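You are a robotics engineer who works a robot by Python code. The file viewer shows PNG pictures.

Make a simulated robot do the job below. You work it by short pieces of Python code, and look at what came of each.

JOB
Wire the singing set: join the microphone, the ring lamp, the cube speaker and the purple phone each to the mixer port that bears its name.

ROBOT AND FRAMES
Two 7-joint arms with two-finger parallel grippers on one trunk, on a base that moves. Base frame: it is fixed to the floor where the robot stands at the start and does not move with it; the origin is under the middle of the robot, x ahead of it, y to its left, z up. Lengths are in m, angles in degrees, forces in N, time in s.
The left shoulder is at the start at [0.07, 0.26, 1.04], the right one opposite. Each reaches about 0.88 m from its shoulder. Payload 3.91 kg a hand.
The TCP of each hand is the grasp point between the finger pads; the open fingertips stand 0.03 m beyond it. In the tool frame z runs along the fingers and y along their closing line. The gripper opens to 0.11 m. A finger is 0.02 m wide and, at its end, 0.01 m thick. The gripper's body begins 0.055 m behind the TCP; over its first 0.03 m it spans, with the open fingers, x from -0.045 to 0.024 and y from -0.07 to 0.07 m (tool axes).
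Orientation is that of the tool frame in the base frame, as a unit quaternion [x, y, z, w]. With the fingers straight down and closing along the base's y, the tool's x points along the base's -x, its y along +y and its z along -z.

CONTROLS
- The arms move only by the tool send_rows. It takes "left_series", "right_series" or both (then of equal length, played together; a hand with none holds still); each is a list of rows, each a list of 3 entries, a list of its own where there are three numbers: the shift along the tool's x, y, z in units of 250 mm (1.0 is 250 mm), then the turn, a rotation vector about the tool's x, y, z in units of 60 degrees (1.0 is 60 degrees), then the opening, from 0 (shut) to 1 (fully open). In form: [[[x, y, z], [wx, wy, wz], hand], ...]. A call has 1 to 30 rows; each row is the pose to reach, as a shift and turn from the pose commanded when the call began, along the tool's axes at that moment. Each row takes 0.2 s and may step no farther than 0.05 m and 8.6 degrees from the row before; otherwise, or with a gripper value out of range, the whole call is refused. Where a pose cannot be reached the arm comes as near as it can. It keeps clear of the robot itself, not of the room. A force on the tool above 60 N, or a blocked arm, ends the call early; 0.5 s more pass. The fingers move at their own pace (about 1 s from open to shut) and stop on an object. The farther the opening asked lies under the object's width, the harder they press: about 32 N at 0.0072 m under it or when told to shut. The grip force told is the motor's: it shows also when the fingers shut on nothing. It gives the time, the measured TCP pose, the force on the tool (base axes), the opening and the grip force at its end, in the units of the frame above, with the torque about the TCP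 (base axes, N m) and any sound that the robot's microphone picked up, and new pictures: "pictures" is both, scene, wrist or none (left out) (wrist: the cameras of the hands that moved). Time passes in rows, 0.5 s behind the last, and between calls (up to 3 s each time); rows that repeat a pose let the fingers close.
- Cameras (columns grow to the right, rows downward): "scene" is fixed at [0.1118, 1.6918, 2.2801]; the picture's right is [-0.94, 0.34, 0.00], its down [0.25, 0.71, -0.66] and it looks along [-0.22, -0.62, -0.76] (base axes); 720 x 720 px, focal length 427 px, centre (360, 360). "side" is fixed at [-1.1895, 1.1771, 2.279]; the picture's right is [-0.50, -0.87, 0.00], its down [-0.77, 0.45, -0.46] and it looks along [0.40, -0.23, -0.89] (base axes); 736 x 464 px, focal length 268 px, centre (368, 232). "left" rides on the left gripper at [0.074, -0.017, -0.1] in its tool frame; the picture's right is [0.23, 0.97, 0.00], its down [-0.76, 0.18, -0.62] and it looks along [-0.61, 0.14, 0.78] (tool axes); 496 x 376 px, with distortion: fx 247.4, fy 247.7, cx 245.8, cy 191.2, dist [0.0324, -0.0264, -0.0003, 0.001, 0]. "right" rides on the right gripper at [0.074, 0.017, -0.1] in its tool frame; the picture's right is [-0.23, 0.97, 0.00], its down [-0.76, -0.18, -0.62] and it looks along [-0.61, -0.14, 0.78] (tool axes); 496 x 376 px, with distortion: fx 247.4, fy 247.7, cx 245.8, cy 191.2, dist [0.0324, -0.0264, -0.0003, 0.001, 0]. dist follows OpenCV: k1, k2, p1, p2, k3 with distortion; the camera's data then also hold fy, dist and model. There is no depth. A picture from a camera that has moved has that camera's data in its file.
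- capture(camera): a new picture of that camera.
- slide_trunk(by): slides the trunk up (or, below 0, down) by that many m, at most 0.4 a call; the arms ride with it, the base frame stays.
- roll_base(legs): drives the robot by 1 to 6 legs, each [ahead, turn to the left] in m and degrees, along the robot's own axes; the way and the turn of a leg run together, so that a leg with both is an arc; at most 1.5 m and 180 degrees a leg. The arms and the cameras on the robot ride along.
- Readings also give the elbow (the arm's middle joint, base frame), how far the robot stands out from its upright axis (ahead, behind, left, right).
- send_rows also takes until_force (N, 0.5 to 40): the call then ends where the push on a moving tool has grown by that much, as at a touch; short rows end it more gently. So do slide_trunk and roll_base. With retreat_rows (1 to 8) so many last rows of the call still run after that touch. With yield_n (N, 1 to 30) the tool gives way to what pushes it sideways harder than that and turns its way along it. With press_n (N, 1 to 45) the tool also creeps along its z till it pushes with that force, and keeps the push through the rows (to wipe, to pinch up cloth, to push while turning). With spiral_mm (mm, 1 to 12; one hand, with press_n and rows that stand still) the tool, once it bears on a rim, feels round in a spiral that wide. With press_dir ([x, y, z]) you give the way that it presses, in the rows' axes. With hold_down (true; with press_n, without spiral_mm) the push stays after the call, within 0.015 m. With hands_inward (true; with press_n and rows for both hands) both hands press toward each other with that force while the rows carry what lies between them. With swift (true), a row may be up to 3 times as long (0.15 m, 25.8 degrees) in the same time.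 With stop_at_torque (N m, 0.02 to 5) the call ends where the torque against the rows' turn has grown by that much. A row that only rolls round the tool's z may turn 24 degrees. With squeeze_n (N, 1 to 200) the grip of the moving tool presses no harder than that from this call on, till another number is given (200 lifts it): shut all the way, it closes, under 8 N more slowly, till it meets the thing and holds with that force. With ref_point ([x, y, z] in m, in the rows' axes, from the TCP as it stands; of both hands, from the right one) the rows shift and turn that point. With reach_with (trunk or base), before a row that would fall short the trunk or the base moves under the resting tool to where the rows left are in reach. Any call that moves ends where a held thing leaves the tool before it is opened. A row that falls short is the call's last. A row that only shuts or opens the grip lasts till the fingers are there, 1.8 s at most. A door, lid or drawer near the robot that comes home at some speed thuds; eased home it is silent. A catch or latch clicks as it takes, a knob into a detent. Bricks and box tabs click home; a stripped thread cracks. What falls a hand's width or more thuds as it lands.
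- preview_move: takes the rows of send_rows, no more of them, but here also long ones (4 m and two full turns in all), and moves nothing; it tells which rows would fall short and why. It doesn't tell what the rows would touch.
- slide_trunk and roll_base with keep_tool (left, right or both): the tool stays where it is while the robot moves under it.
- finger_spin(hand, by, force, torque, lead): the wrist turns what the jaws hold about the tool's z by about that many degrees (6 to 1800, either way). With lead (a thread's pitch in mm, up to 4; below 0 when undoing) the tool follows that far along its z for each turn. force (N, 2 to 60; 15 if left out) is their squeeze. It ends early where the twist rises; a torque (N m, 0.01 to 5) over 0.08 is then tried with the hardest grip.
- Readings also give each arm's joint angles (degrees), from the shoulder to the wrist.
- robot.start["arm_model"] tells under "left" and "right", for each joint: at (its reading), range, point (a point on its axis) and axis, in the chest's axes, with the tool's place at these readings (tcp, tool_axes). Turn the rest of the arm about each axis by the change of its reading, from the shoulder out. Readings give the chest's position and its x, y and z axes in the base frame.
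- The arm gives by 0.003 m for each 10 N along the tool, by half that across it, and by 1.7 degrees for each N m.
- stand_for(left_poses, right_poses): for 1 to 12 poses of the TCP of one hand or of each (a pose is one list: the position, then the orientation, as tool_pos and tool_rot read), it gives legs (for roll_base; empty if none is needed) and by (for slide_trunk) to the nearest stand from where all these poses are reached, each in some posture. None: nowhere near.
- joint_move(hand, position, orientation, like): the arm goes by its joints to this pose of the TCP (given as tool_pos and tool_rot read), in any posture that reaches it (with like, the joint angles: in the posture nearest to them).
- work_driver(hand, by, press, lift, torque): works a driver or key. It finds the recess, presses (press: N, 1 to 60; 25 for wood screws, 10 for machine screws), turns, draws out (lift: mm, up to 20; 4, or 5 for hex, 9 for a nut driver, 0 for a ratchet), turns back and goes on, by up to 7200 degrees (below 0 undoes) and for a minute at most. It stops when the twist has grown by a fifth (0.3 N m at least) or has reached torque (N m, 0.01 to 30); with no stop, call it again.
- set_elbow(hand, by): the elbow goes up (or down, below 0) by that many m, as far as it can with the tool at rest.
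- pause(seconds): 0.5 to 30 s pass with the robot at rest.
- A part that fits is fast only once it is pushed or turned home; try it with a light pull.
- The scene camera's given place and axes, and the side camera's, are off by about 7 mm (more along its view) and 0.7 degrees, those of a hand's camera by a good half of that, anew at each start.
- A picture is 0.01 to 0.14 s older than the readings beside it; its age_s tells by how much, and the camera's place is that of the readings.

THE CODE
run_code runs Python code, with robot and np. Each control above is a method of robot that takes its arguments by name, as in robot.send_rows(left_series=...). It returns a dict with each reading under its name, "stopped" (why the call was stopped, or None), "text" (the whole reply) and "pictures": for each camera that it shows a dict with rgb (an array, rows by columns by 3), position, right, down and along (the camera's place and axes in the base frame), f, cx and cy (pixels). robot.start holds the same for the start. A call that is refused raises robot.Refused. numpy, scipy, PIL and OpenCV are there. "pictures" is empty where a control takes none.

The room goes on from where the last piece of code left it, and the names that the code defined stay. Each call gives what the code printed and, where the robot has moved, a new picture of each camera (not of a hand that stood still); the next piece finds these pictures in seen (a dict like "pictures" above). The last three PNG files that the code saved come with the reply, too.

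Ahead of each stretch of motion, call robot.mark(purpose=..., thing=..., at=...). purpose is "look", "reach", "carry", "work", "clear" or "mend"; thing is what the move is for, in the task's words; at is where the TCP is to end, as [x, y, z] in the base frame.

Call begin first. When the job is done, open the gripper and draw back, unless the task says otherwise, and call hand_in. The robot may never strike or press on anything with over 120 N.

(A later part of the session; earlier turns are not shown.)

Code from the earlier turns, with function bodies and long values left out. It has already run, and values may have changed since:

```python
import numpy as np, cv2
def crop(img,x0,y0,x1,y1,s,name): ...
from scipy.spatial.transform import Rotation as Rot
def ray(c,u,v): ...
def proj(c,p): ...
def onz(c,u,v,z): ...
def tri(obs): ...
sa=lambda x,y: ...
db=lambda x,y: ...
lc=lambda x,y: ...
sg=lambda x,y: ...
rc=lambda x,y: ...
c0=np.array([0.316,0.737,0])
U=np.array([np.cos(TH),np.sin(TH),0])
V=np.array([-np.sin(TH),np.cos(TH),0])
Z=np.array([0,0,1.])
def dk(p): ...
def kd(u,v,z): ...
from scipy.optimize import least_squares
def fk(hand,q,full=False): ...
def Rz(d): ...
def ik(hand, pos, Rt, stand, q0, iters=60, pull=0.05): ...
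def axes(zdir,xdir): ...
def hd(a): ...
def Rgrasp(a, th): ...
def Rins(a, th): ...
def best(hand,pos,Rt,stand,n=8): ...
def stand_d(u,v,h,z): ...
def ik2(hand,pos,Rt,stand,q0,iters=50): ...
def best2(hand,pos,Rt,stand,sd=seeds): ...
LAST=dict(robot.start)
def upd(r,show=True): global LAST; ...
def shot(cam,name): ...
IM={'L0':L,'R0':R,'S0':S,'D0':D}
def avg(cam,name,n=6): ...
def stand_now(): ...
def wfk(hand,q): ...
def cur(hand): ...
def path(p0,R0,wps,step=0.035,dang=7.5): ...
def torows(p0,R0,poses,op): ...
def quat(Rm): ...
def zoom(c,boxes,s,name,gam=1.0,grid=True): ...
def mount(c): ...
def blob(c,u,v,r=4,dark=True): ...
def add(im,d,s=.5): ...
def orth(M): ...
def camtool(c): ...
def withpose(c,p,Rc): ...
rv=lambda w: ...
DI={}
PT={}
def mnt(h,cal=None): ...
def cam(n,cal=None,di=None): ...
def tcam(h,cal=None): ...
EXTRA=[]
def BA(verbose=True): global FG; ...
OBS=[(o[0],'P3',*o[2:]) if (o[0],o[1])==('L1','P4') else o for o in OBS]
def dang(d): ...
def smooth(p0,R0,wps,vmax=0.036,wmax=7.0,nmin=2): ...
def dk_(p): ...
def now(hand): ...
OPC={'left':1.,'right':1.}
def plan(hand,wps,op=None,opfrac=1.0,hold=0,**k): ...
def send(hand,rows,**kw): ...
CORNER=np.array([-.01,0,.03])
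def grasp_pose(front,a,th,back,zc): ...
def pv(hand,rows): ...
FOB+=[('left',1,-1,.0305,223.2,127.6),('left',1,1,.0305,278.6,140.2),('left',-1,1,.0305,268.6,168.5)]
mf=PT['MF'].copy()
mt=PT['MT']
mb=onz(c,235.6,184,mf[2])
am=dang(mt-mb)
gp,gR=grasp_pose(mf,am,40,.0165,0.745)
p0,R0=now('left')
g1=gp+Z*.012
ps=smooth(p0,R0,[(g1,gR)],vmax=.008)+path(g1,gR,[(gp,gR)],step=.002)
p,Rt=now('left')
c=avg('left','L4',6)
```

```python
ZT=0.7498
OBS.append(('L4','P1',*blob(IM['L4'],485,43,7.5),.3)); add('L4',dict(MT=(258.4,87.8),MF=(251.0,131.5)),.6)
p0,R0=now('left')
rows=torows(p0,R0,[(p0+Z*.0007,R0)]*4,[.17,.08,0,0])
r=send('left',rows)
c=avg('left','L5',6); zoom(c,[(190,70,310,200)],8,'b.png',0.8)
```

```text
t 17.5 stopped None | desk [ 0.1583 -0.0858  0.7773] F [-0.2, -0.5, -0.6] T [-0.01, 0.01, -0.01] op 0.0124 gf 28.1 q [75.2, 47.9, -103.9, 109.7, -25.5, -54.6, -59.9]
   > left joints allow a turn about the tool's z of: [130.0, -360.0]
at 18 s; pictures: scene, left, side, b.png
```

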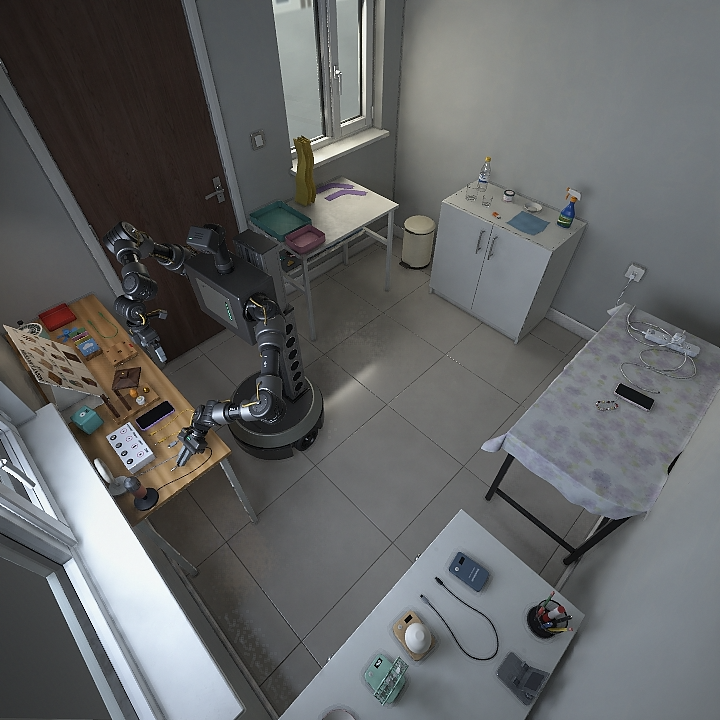

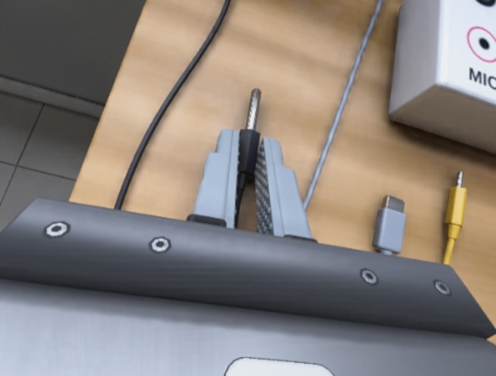

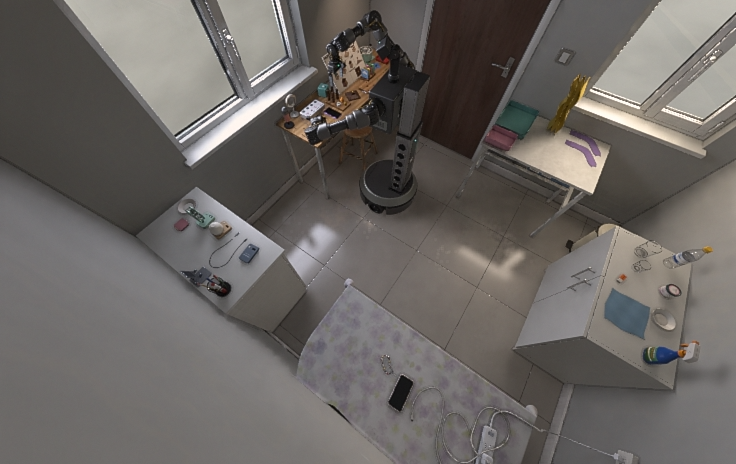

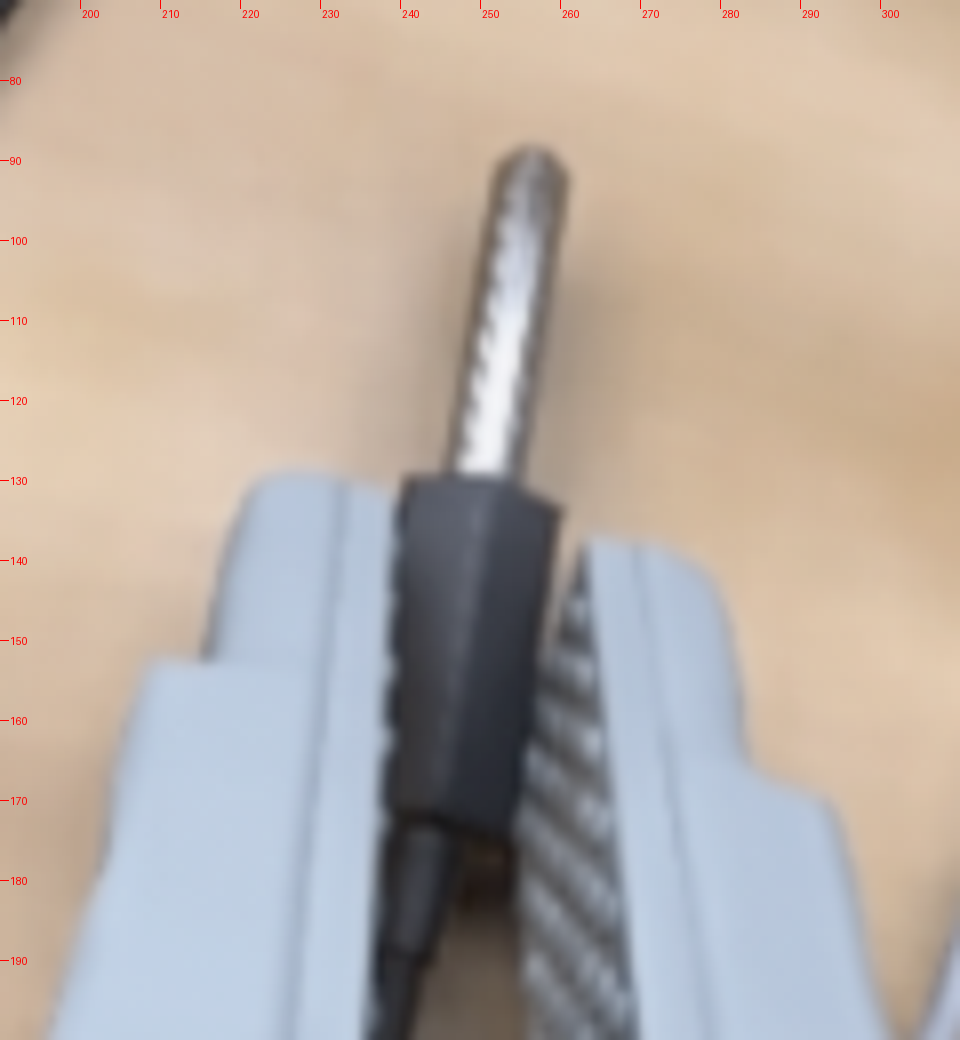

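```python
EXTRA.append(lambda pt:[(pt['MT'][2]-ZT-.0057)/.0006,(pt['MF'][2]-ZT-.0057)/.0006,(pt['UF'][2]-ZT-.008)/.001,(pt['JT'][2]-ZT-.0045)/.001])
FOB+=[('left',1,1,.0124,263.2,136.8)]
add('D0',{n:(265+x/8,60+y/8) for n,(x,y) in dict(MFL=(347,457),MBL=(279,424),MBR=(404,314),MFR=(476,353),K=(466,208)).items()},.6)
add('S0',dict(K=(50+162/5,360+272/5)),.5); OBS.append(('R2','K',*blob(IM['R2'],130+226/4,912/4,2),.3))
BA()
S1,D1=cam('S0'),cam('D0')
sa=lambda x,y:(S1,50+x/5,360+y/5); db=lambda x,y:(D1,265+x/8,60+y/8); r2=lambda x,y:(cam('R2'),130+x/4,y/4)
for n,o in dict(ring=[sa(235,495),db(205,272)],ringb=[sa(345,627),db(235,435),r2(803,822)],mic=[sa(395,610),db(150,385)],micb=[sa(482,695),db(193,518)],sill=[sa(5,215),db(415,70)],
   postA=[sa(262,178),r2(262,805)],postB=[sa(325,152),r2(233,730)]).items():
    t=tri(o);print(n,dk(t[0]),t[1])
c=cam('L5'); p0,R0=IM['L5']['tool']
tip=onz(c,256.9,87.8,ZT+.0057); fr=onz(c,249.6,131.5,ZT+.0057); bk=onz(c,243.3,173.5,ZT+.0057)
tip_t=R0.T@(tip-p0); ax_t=R0.T@(tip-bk); ax_t/=np.linalg.norm(ax_t); print(tip_t,R0.T@(fr-p0),ax_t,np.degrees(np.arctan2(ax_t[0],ax_t[2])))
zoom(IM['R2'],[(150,140,225,245)],9,'a.png',0.7)
```

```text
rms 0.41728246516515033 FG mm [-0.2302  0.8404 -0.7738]
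left [-4.8144  0.2863  0.1979] [ 0.2346 -0.0534 -0.3389]
right [-1.9356 -3.5235  2.5941] [-0.1366  0.1102  0.0807]
CB [ 0.1806 -0.2855  0.7556] [1.  0.9 1.1]
CT [ 0.2064 -0.2888  0.7539] [1.1 0.8 1.1]
JT [ 0.2084 -0.2327  0.7548] [0.9 0.7 0.8]
K [ 0.3499 -0.505   0.8306] [3.1 1.2 2.9]
MBL [ 0.33   -0.1735  0.7916] [1.7 1.  1.6]
MBR [ 0.3293 -0.3721  0.7932] [1.9 1.1 1.6]
MF [ 0.1912 -0.0838  0.7556] [0.6 0.5 0.6]
MFL [ 0.2322 -0.1738  0.7914] [1.1 0.6 1.1]
MFR [ 0.2313 -0.3714  0.7936] [1.5 1.1 1.5]
MT [ 0.2213 -0.082   0.7556] [0.7 0.5 0.6]
P1 [ 0.2684 -0.2017  0.7942] [0.9 0.6 0.9]
P2 [ 0.2686 -0.2498  0.7942] [1.  0.7 0.9]
P3 [ 0.2685 -0.2978  0.7942] [1.1 0.8 0.9]
P4 [ 0.2686 -0.3459  0.7942] [1.1 0.8 0.9]
UB [ 0.1432 -0.1828  0.7565] [0.8 0.6 1.1]
UF [ 0.1668 -0.1842  0.7568] [0.8 0.6 0.9]
UT [ 0.1762 -0.1847  0.7559] [0.9 0.6 1.2]
big []
fingers [-0.  -0.2 -0.1  0.3 -0.1  0.1 -0.1 -0.1  0.4  0.4 -0.2 -0.2 -0.1 -0.4
 -0.2  0.3 -0.   0.1  0.1 -0.   0.2 -0.3  0.2 -0. ]
ring [ 0.3784 -0.1753  0.9384] [[0.3, 0.4], [0.1, -0.2]]
ringb [ 0.3868 -0.1616  0.7605] [[0.1, 0.2], [-0.1, -0.3], [-0.1, -0.8]]
mic [ 0.341  -0.0446  0.909 ] [[-0.4, -0.7], [-0.2, 0.3]]
micb [ 0.339  -0.0453  0.7572] [[-0.2, -0.3], [-0.1, 0.2]]
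sill [ 0.4024 -0.5181  0.9509] [[0.0, 0.0], [0.0, -0.0]]
postA [ 0.243  -0.4564  0.8894] [[4.6, 1.9], [-5.4, 8.2]]
postB [ 0.198  -0.4547  0.8868] [[3.4, 1.3], [-4.1, 6.6]]
[0.0251 0.0001 0.0637] [0.0058 0.     0.0408] [ 0.6445 -0.005   0.7646] 40.130736563771464
at 18 s; pictures: a.png
```

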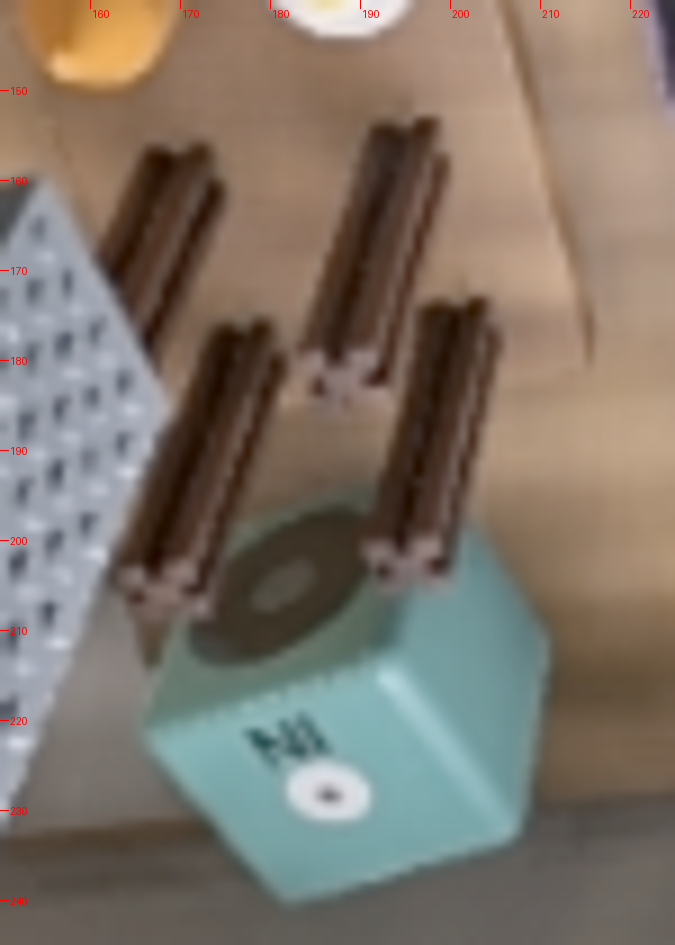

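```python
c=cam('R2'); POSTS=[]
for b,t in(((201.5,176.5),(195,202)),((176.5,178.5),(168,205.5)),((195,156),(188,181.5)),((170,159),None)):
    pb=onz(c,*b,.762)
    if t:
        zs=np.linspace(.8,.95,151); e=[np.linalg.norm(proj(c,[pb[0],pb[1],z])-t) for z in zs]; print(dk(pb),zs[np.argmin(e)],min(e))
    else: print(dk(pb))
    POSTS.append(dk(pb))
pt=[tri([(S1,5,326),(D1,260+558/6,20+85/6)]),tri([(S1,38,381),(D1,260+370/6,20+222/6)])]
print('poster top',[(dk(p[0]),p[1]) for p in pt]); print('poster bottom',dk(onz(S1,104,396,.76)),dk(onz(S1,72,348,.76)))
def sbox(P,lo,hi):
    d=np.maximum(np.array(lo)-P,P-np.array(hi)); return np.linalg.norm(np.maximum(d,0),axis=1)+np.minimum(d.max(1),0)
def scyl(P,u,v,r,z0,z1):
    d=np.c_[np.hypot(P[:,0]-u,P[:,1]-v)-r,np.maximum(z0-P[:,2],P[:,2]-z1)]; return np.linalg.norm(np.maximum(d,0),axis=1)+np.minimum(d.max(1),0)
OB={'desk':lambda P:sbox(P,[0,-1.35,.72],[.44,0,.75]),'mixer':lambda P:sbox(P,[.231,-.372,.75],[.33,-.173,.7945]),
 'knobs':lambda P:sbox(P,[.298,-.356,.79],[.32,-.19,.808]),'mic':lambda P:scyl(P,.34,-.045,.024,.75,.93),'micbase':lambda P:scyl(P,.34,-.045,.042,.75,.765),
 'ring':lambda P:sbox(P,[.36,-.22,.85],[.41,-.11,.945]),'spk':lambda P:scyl(P,.35,-.505,.052,.75,.831),
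 'posts':lambda P:sbox(P,[.205,-.535,.75],[.29,-.44,.862]),'tray':lambda P:sbox(P,[.06,-.55,.75],[.2,-.43,.805]),'phone':lambda P:sbox(P,[.06,-.395,.75],[.22,-.315,.761]),
 'sill':lambda P:sbox(P,[.395,-.53,.91],[.6,1,.96]),'wall':lambda P:sbox(P,[.45,-1.5,0],[.6,1,.95]),
 'poster':lambda P:np.minimum(sbox(P,[.24,-1.0,.75],[.44,-.57,.9]),sbox(P,[.3,-1.0,.9],[.46,-.57,1.1])),
 'roof':lambda P:sbox(P,[.07,-.7,.75],[.2,-.56,.82]),'block':lambda P:sbox(P,[.03,-.87,.75],[.16,-.73,.785]),'cards':lambda P:sbox(P,[.13,-1.08,.75],[.24,-.9,.85])}
def handpts(hand,op):
    s=-1 if hand=='left' else 1; pts=[]
    for sy in(-1,1):
        for x in(-.01,.01):
            for z in(.03,.01,-.01,-.03,-.05):
                pts+= [[x,sy*op/2,z,0],[x,sy*(op/2+(.01 if z>.005 else .02)),z,0]]
    for x in(-.045,-.01,.024):
        for y in(-.07,-.035,0,.035,.07):
            for z in(-.055,-.085,-.11): pts.append([x,y,z,0])
    pts+=[[.082,s*.019,-.11,.032],[0,0,-.135,.048],[0,0,-.19,.052]]
    return np.array(pts)
def clear(hand,poses,op,q0=None,extra=None,skip=()):
    H=handpts(hand,op)
    if extra is not None: H=np.vstack([H,extra])
    worst={}; q=None if q0 is None else np.array(q0); mm=99
    for i,(p,Rt) in enumerate(poses):
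        W=p+H[:,:3]@Rt.T; rad=H[:,3]
        if q is not None:
            q,e,m=ik2(hand,p,Rt,stand_now(),q,14); mm=min(mm,m if e<.003 else -50); pts=wfk(hand,q)[2]
            A=np.array([pts[5]+(pts[4]-pts[5])*t for t in(.5,1)]+[pts[4]+(pts[3]-pts[4])*t for t in(.25,.5,.75,1)]); W=np.vstack([W,A]); rad=np.r_[rad,[.055]*6]
        Pd=np.c_[(W-c0)@U,(W-c0)@V,W[:,2]]
        for k,f in OB.items():
            if k in skip: continue
            d=f(Pd)-rad; j=d.argmin()
            if k not in worst or d[j]<worst[k][0]: worst[k]=(round(float(d[j]),4),i,np.round(H[j,:3],3).tolist() if j<len(H) else 'arm')
    print('clear',{k:v for k,v in worst.items() if v[0]<.04},'jm',round(mm),None if q is None else np.round(q))
def ins_pose(tipw,a,tip_t,ax_t):
    # plug axis straight down; closing line across desk angle a
    y=np.array([0,1.,0]);y=y-ax_t*(y@ax_t);y/=np.linalg.norm(y); A=np.c_[ax_t,y,np.cross(ax_t,y)]
    yw=Rins(a,40)[:,1]; B=np.c_[-Z,yw,np.cross(-Z,yw)]; Rt=B@A.T
    return tipw-Rt@tip_t,Rt
def slerp(Ra,Rb,t): return Rot.from_rotvec(Rot.from_matrix(Rb@Ra.T).as_rotvec()*t).as_matrix()@Ra
p0,R0=now('left')
pI,RI=ins_pose(PT['P1']+Z*.008,-60,tip_t,ax_t)
def wp(tipd,Rt): return (kd(*tipd)-Rt@tip_t,Rt)
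wps=[(p0+Z*.035,slerp(R0,RI,.04)),wp((.225,-.115,.815),slerp(R0,RI,.45)),wp((.258,-.18,.822),slerp(R0,RI,.9)),(pI,RI)]
ps=smooth(p0,R0,wps); print(len(ps)); clear('left',ps,.0124,LAST['left_joint angles'],extra=[[*tip_t,.003]])
print([dk(p+Rt@tip_t).round(3).tolist() for p,Rt in ps])
rows=torows(p0,R0,ps,0); pv('left',rows)
```

```text
[ 0.2595 -0.4574  0.762 ] 0.85 0.3353248319635582
[ 0.2573 -0.5149  0.762 ] 0.852 1.5339305436545123
[ 0.2059 -0.4581  0.762 ] 0.853 0.8978047735349677
[ 0.206 -0.513  0.762]
poster top [(array([ 0.3858, -0.9934,  1.0136]), [[-0.4, -0.5], [-0.1, 0.3]]), (array([ 0.3908, -0.5807,  1.0178]), [[0.1, 0.1], [0.0, -0.0]])]
poster bottom [ 0.2509 -0.6049  0.76  ] [ 0.2388 -0.9896  0.76  ]
21
clear {'desk': (0.0224, 0, [-0.01, -0.016, 0.03]), 'mixer': (0.0047, 20, [0.025, 0.0, 0.064]), 'knobs': (0.0266, 20, [0.025, 0.0, 0.064])} jm 17 [ 82.  31. -83.  67. -55.  12.  62.]
[[0.222, -0.08, 0.777], [0.221, -0.078, 0.794], [0.22, -0.078, 0.802], [0.22, -0.081, 0.808], [0.221, -0.086, 0.811], [0.222, -0.092, 0.814], [0.223, -0.098, 0.814], [0.224, -0.105, 0.815], [0.225, -0.112, 0.815], [0.226, -0.118, 0.815], [0.227, -0.124, 0.816], [0.23, -0.131, 0.817], [0.234, -0.137, 0.818], [0.238, -0.144, 0.819], [0.242, -0.152, 0.82], [0.247, -0.16, 0.821], [0.252, -0.168, 0.822], [0.257, -0.178, 0.822], [0.262, -0.188, 0.818], [0.266, -0.197, 0.807], [0.268, -0.202, 0.802]]
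21 rows: every row is in reach
at 18 s; pictures: scene, side
```

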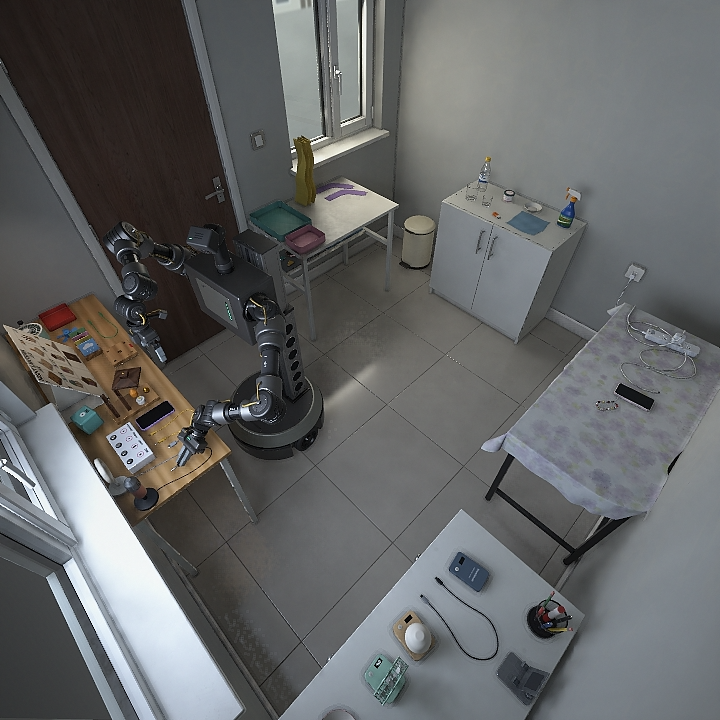

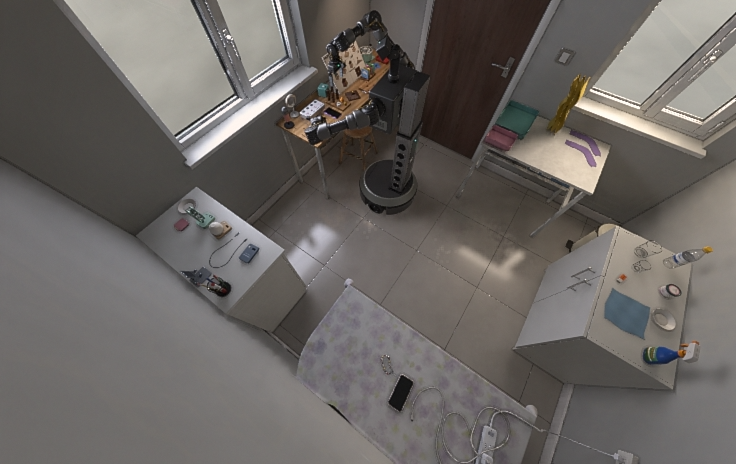

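```python
robot.mark(purpose='carry',thing="the microphone's plug to the MIC port",at=pI.tolist())
r=send('left',rows)
c=avg('left','L6',6); zoom(c,[(190,50,330,200)],7,'a.png',0.9)
c=avg('right','R3',8); zoom(c,[(260,60,420,220)],7,'b.png',1.2)
print(proj(cam('L6'),PT['P1']),proj(tcam('left'),tip_t)); p,Rt=IM['L6']['tool']; print(dk(p+Rt@tip_t),Rt@ax_t,proj(cam('R3'),p+Rt@tip_t))
```

```text
t 22.1 stopped None | desk [ 0.2563 -0.181   0.8679] F [0.2, -0.4, 0.6] T [-0.03, 0.01, -0.02] op 0.0124 gf 31.6 q [76.1, 29.0, -67.6, 64.6, -64.9, 4.6, 54.8]
   > left joints allow a turn about the tool's z of: [270.0, -130.0]
[256.9149  76.8407] [256.9  87.8]
[ 0.2683 -0.1999  0.8029] [ 0.0043  0.003  -1.    ] [321.5921 177.4944]
at 22 s; pictures: scene, left, side, a.png, b.png
```

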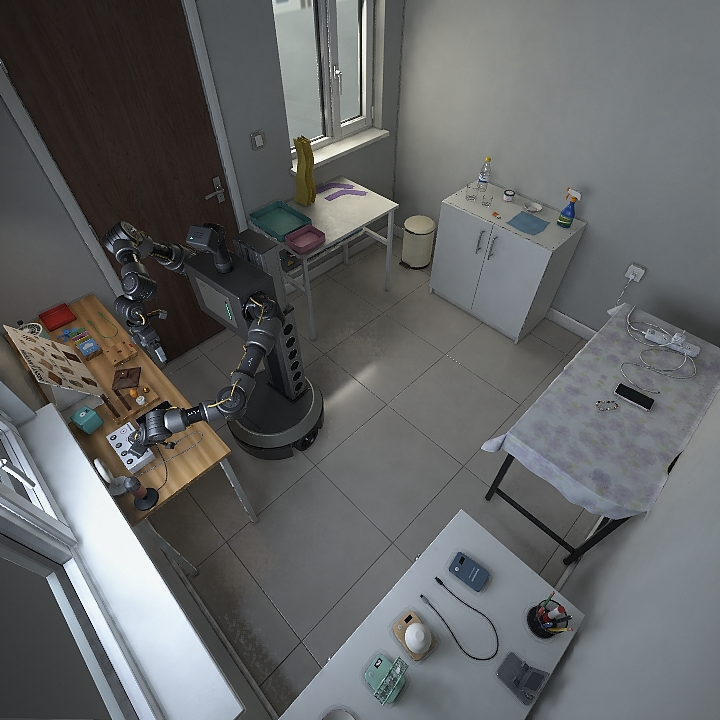

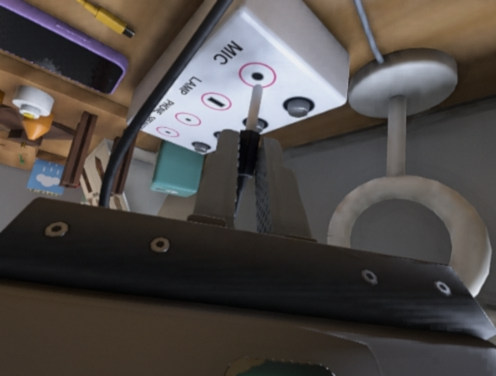

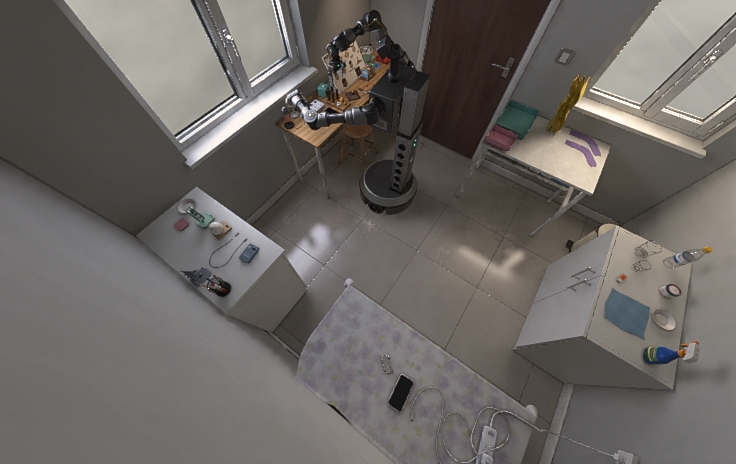

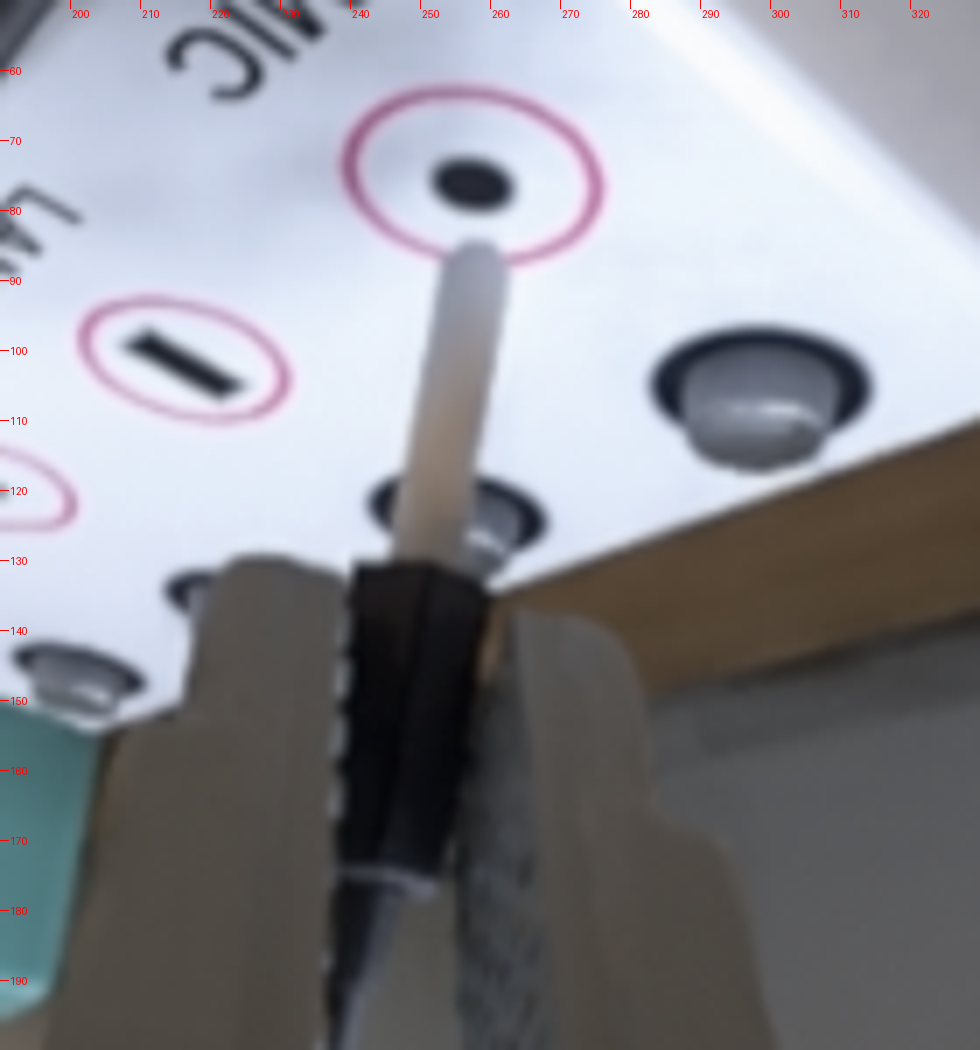

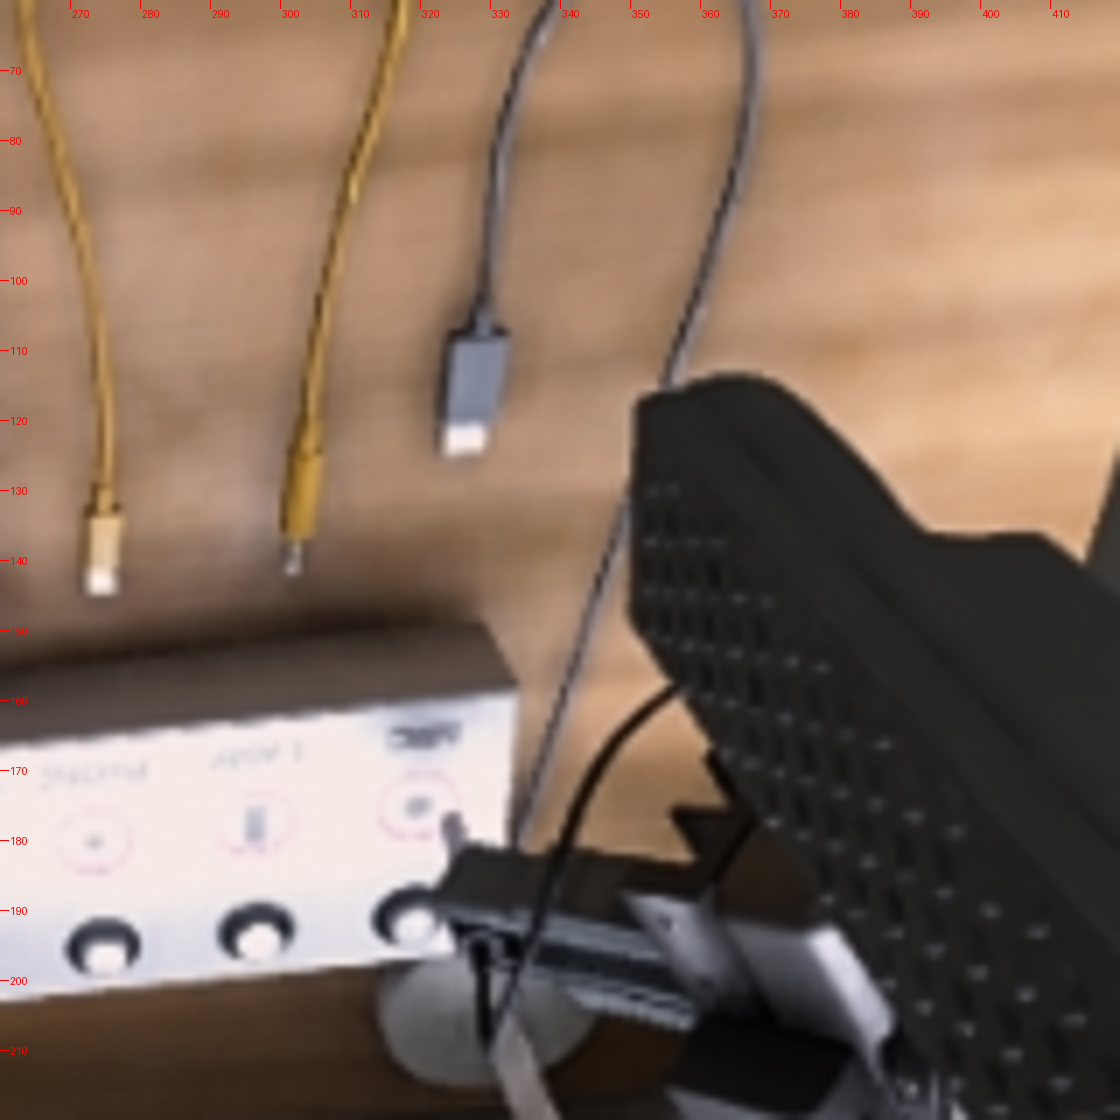

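```python
def addports(n,names,r):
    c=cam(n)
    for k,rr in zip(names,r):
        u,v=proj(c,PT[k]); b=blob(IM[n],u,v,rr); print(n,k,np.round([u,v],1),b); OBS.append((n,k,*b,.3))
addports('L6',['P1','P2','P3','P4'],[7.5,10,3.2,2.6]); addports('R3',['P2','P3','P4','K'],[3.2,2.2,2.2,2])
BA()
zoom(avg('right','R3b',16),[(312,168,347,218)],20,'b.png',0.55)
zoom(IM['L6'],[(228,75,272,200)],9,'a.png',0.5)
```

```text
L6 P1 [256.9  76.8] (np.float64(257.44), np.float64(76.38))
L6 P2 [216.3 102.5] (np.float64(216.17), np.float64(102.06))
L6 P3 [188.3 119.8] (np.float64(188.26), np.float64(119.79))
L6 P4 [168.  132.5] (np.float64(167.85), np.float64(132.36))
R3 P2 [296.4 177.8] (np.float64(296.45), np.float64(178.22))
R3 P3 [273.6 180.3] (np.float64(273.53), np.float64(180.37))
R3 P4 [251.2 182.8] (np.float64(251.14), np.float64(182.89))
R3 K [186.5 228.3] (np.float64(186.43), np.float64(228.44))
rms 0.4059188104888654 FG mm [-0.247   0.7815 -0.6289]
left [-4.9461  0.2208  0.5374] [ 0.2106 -0.0465 -0.3412]
right [-2.0729 -3.6207  2.8349] [-0.1564  0.1393  0.0557]
CB [ 0.1806 -0.2853  0.7554] [0.9 0.8 1. ]
CT [ 0.2064 -0.2886  0.7538] [0.9 0.7 1. ]
JT [ 0.2084 -0.2325  0.7547] [0.8 0.6 0.8]
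K [ 0.3498 -0.5047  0.8305] [3.  1.1 2.7]
MBL [ 0.3299 -0.1734  0.7915] [1.6 0.8 1.5]
MBR [ 0.3292 -0.3719  0.7931] [1.8 1.  1.4]
MF [ 0.1912 -0.0837  0.7556] [0.6 0.4 0.6]
MFL [ 0.2322 -0.1737  0.7912] [0.9 0.5 1. ]
MFR [ 0.2313 -0.3712  0.7934] [1.4 1.  1.4]
MT [ 0.2213 -0.0819  0.7556] [0.6 0.4 0.6]
P1 [ 0.2684 -0.2015  0.794 ] [0.7 0.4 0.6]
P2 [ 0.2684 -0.2496  0.794 ] [0.7 0.5 0.7]
P3 [ 0.2684 -0.2977  0.794 ] [0.7 0.6 0.7]
P4 [ 0.2685 -0.3457  0.794 ] [0.8 0.7 0.7]
UB [ 0.1433 -0.1827  0.7563] [0.7 0.6 1.1]
UF [ 0.1669 -0.1841  0.7567] [0.7 0.5 0.8]
UT [ 0.1763 -0.1846  0.7557] [0.8 0.5 1.1]
big []
fingers [-0.  -0.2 -0.1  0.3 -0.   0.1 -0.  -0.1  0.4  0.4 -0.3 -0.2 -0.1 -0.4
 -0.2  0.3  0.1  0.1  0.1 -0.   0.2 -0.3  0.2 -0. ]
at 22 s; pictures: b.png, a.png
```

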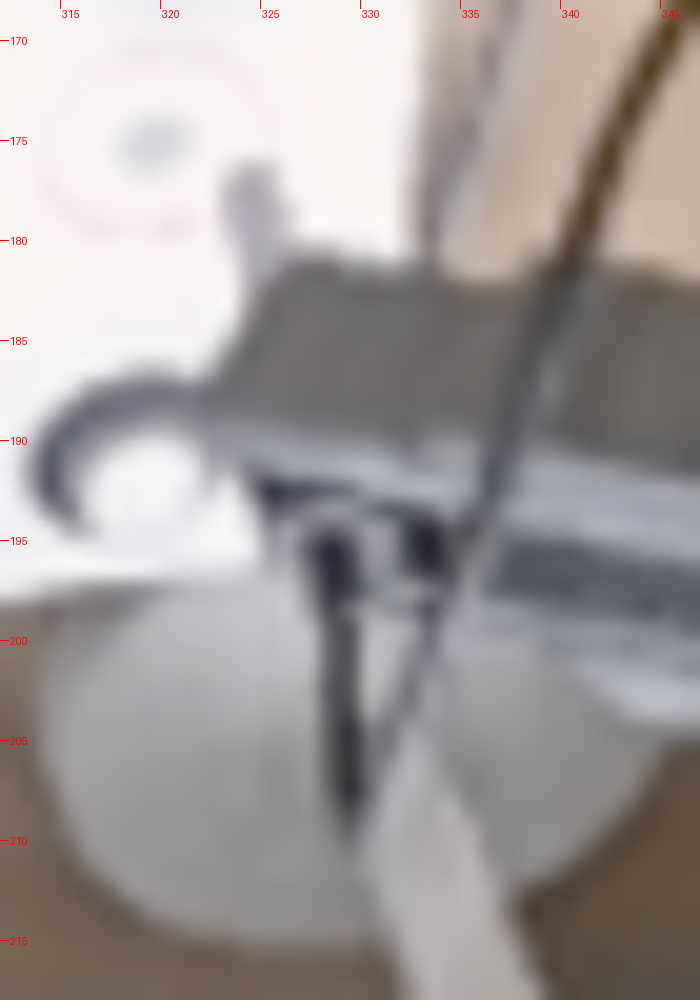

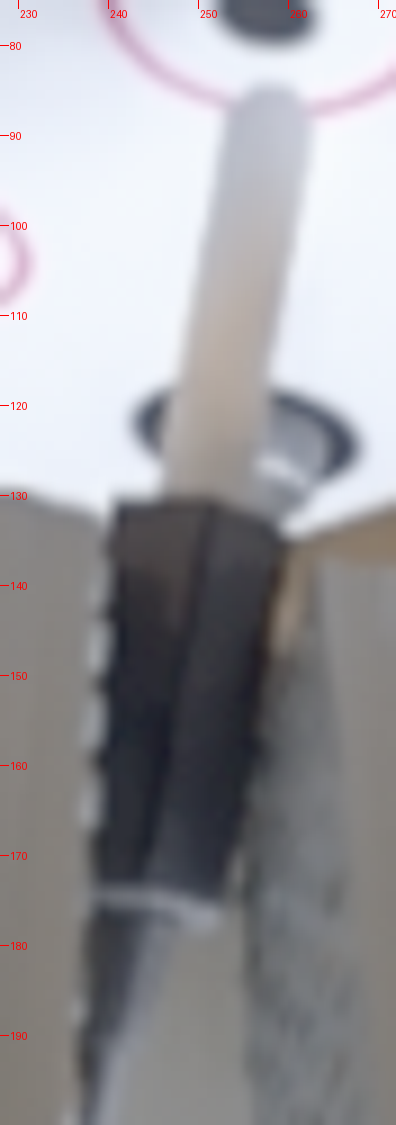

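```python
def toolpose(n):
    p,Rt=IM[n]['tool']; e=DI.get(n,np.zeros(6)); return p+e[:3],rv(e[3:])@Rt
def fitplug(n,obs,tip0,ax0,pivot=None):
    # obs: (image, distance behind the tip, u, v, sigma); pose in the tool frame of image n
    p,Rt=toolpose(n); cs={o[0]:cam(o[0]) for o in obs}
    def un(x): return tip0+x[:3],rv([0,x[3],0])@rv(np.cross(ax0,[0,1,0])*x[4])@ax0
    def res(x):
        t,a=un(x); r=[]
        for im,d,u,v,s in obs: r+=list((proj(cs[im],p+Rt@(t-a*d))-[u,v])/s)
        r.append(x[4]/.02); r.append(x[3]/.3)
        if pivot: r+=list(((t-a*pivot)-(tip0-ax0*pivot))/.0015)
        return np.array(r)
    s=least_squares(res,np.zeros(5),x_scale=[.001]*3+[.01]*2); t,a=un(s.x); sd=np.sqrt(np.diag(np.linalg.inv(s.jac.T@s.jac)))
    print('tip_t',t,'pitch',np.degrees(np.arctan2(a[0],a[2])).round(1),'+-',np.degrees(sd[3]).round(1),'sd tip',(sd[:3]*1e3).round(1),'res',s.fun.round(1)); print('tip desk',dk(p+Rt@t),'axis desk',np.round([(Rt@a)@U,(Rt@a)@V,(Rt@a)[2]],3))
    return t,a
Lm=np.linalg.norm(tip-fr); Lb=np.linalg.norm(tip-bk); print(Lm,Lb)
t2,a2=fitplug('L6',[('L6',0,258.4,83.7,.5),('L6',Lm,249.6,132.5,.8),('L6',Lb,243.3,175.8,1),('R3',0,324.3,176.0,.5),('R3',Lb,328.6,195,.7)],tip_t,ax_t,pivot=.0465)
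```

```text
0.02996339154571329 0.05670036731097359
tip_t [ 0.029  -0.0003  0.0584] pitch 47.4 +- 1.1 sd tip [0.4 0.3 0.7] res [-0.3 -0.   0.6 -0.9 -0.6 -0.   0.2  1.1 -0.2  1.  -0.3  0.4 -0.3 -0.1
 -0.8]
tip desk [ 0.2648 -0.1947  0.8044] axis desk [-0.063  0.108 -0.992]
at 22 s; pictures: none, as the robot has not moved
```

```python
tip_t,ax_t=t2,a2
p0,R0=toolpose('L6')
pI,RI=ins_pose(PT['P1']+Z*.003,-60,tip_t,ax_t)
ps=smooth(p0,R0,[(pI,RI)],vmax=.006,wmax=3)
clear('left',ps+[(pI-Z*.033,RI)],.0124,LAST['left_joint angles'])
r=send('left',torows(p0,R0,ps,0))
c=avg('left','L7',6); zoom(c,[(220,55,300,200)],7,'a.png',0.6)
c=avg('right','R4',12); zoom(c,[(305,163,350,218)],18,'b.png',0.7)
p,Rt=toolpose('L7'); print(proj(cam('L7'),PT['P1']),proj(tcam('left'),tip_t),dk(p+Rt@tip_t),Rt@ax_t,proj(cam('R4'),p+Rt@tip_t))
```

```text
clear {'mixer': (0.0026, 4, [0.01, -0.016, 0.03]), 'knobs': (0.0137, 4, [-0.01, 0.016, 0.03])} jm 25 [ 72.  32. -76.  67. -49.  12.  55.]
t 23.3 stopped None | desk [ 0.2556 -0.1816  0.8575] F [-0.6, 0.1, 0.4] T [-0.04, 0.0, -0.01] op 0.0124 gf 32.2 q [71.2, 31.4, -64.3, 66.8, -59.1, 7.0, 52.7]
   > left joints allow a turn about the tool's z of: [270.0, -130.0]
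Traceback (most recent call last):
  File "code28", line 10, in <module>
    p,Rt=toolpose('L7'); print(proj(cam('L7'),PT['P1']),proj(tcam('left'),tip_t),dk(p+Rt@tip_t),Rt@ax_t,proj(cam('R4'),p+Rt@tip_t))
         ~~~~~~~~^^^^^^
  File "code27", line 3, in toolpose
    p,Rt=IM[n]['tool']; e=DI.get(n,np.zeros(6)); return p+e[:3],rv(e[3:])@Rt
         ~~~~~^^^^^^^^
KeyError: 'tool'
at 23 s; pictures: scene, left, side, a.png, b.png
```

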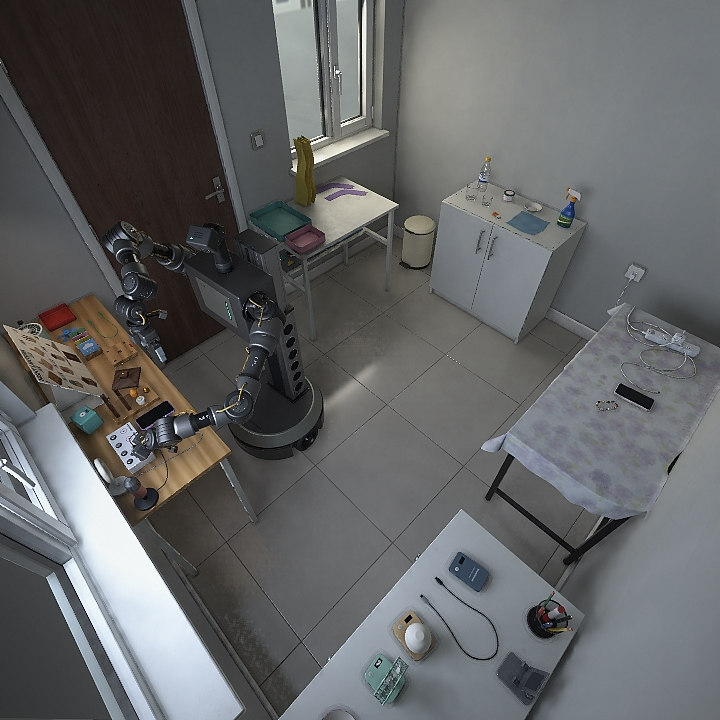

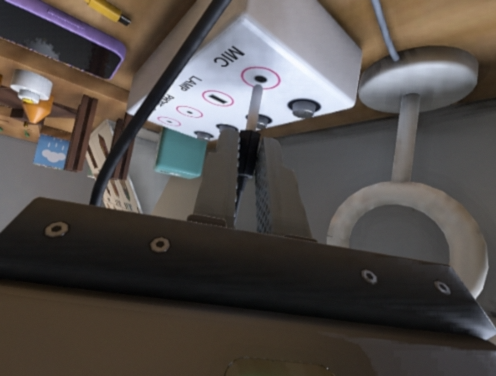

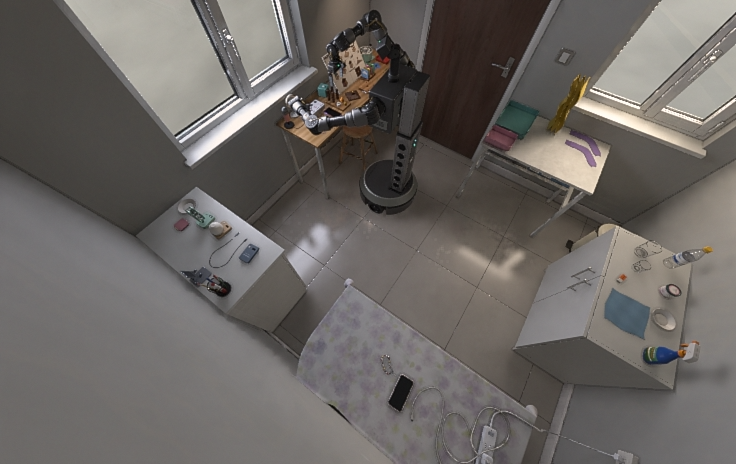

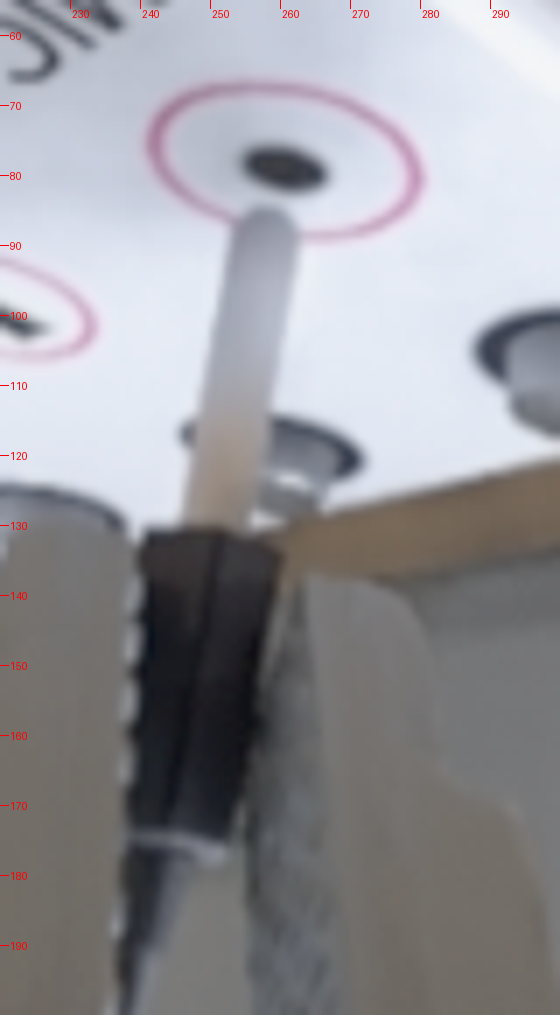

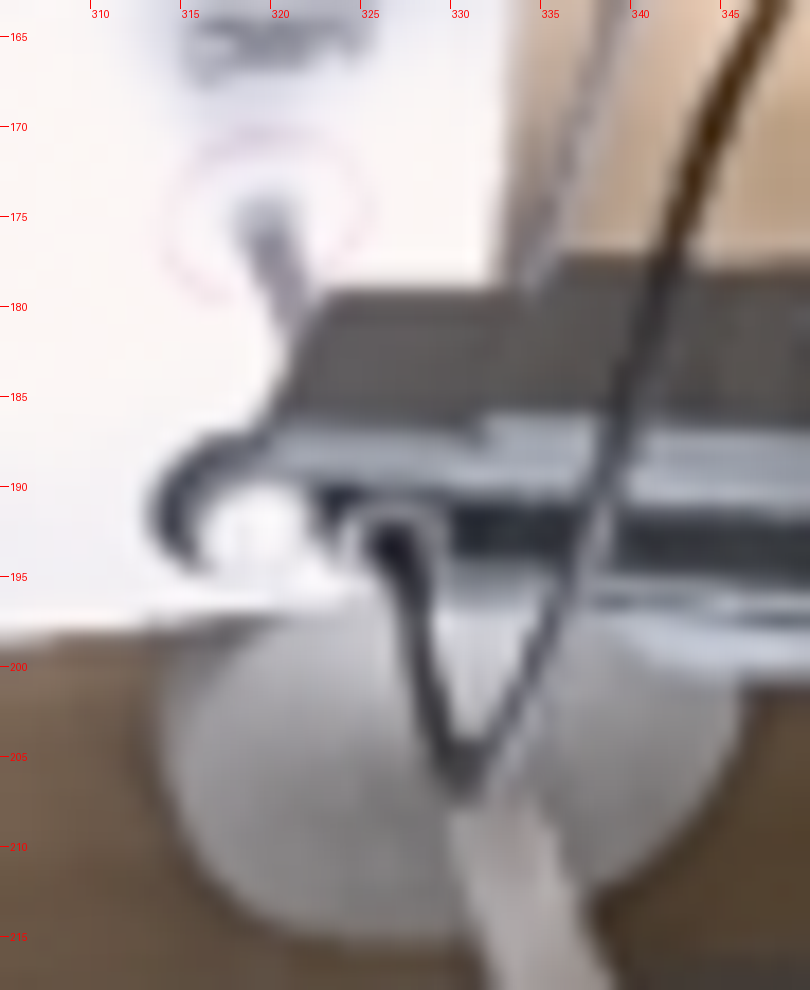

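```python
def toolpose(n):
    cam(n); p,Rt=IM[n]['tool']; e=DI.get(n,np.zeros(6)); return p+e[:3],rv(e[3:])@Rt
addports('L7',['P2','P3','P4'],[10,3.2,2.6]); add('L7',dict(P1=(260.7,78.9)),.3); BA(False)
p0,R0=toolpose('L7'); tipw=p0+R0@tip_t; d=PT['P1']-tipw; print(dk(tipw),dk(PT['P1']),R0@ax_t)
dl=d*[1,1,0]
ps=[(p0+dl,R0)]+[(p0+dl-Z*z,R0) for z in np.r_[.001,.002,.003,.0045,.006,np.arange(.009,.0361,.003)]]
robot.mark(purpose='work',thing="press the microphone's plug into the MIC port",at=(p0+dl-Z*.033).tolist())
r=send('left',torows(p0,R0,ps,0),until_force=5)
c=avg('left','L8',4); zoom(c,[(200,55,320,200)],7,'a.png',0.6)
p,Rt=toolpose('L8'); print(dk(p+Rt@tip_t))
```

```text
L7 P2 [217.8  99.1] (np.float64(217.75), np.float64(99.04))
L7 P3 [189.5 112.5] (np.float64(189.76), np.float64(112.5))
L7 P4 [169.3 121.9] (np.float64(169.56), np.float64(121.88))
[ 0.268  -0.2025  0.7969] [ 0.2684 -0.2015  0.794 ] [-0.0063 -0.0025 -1.    ]
t 26.6 stopped stopped in row 14 (left hand): the force on the tool changed by as much as was asked; the commanded pose now lies on the row's line, as far along as the tool got | desk [ 0.2557 -0.1824  0.836 ] F [-0.3, -0.5, -1.3] T [-0.01, -0.01, -0.03] op 0.0124 gf 32.0 q [69.2, 31.0, -64.7, 65.0, -57.2, 7.6, 50.4]
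   > left joints allow a turn about the tool's z of: [270.0, -140.0]
   > stopped in row 14 (left hand): the force on the tool changed by as much as was asked; the commanded pose now lies on the row's line, as far along as the tool got
[ 0.2681 -0.2017  0.7751]
at 27 s; pictures: scene, left, side, a.png
```

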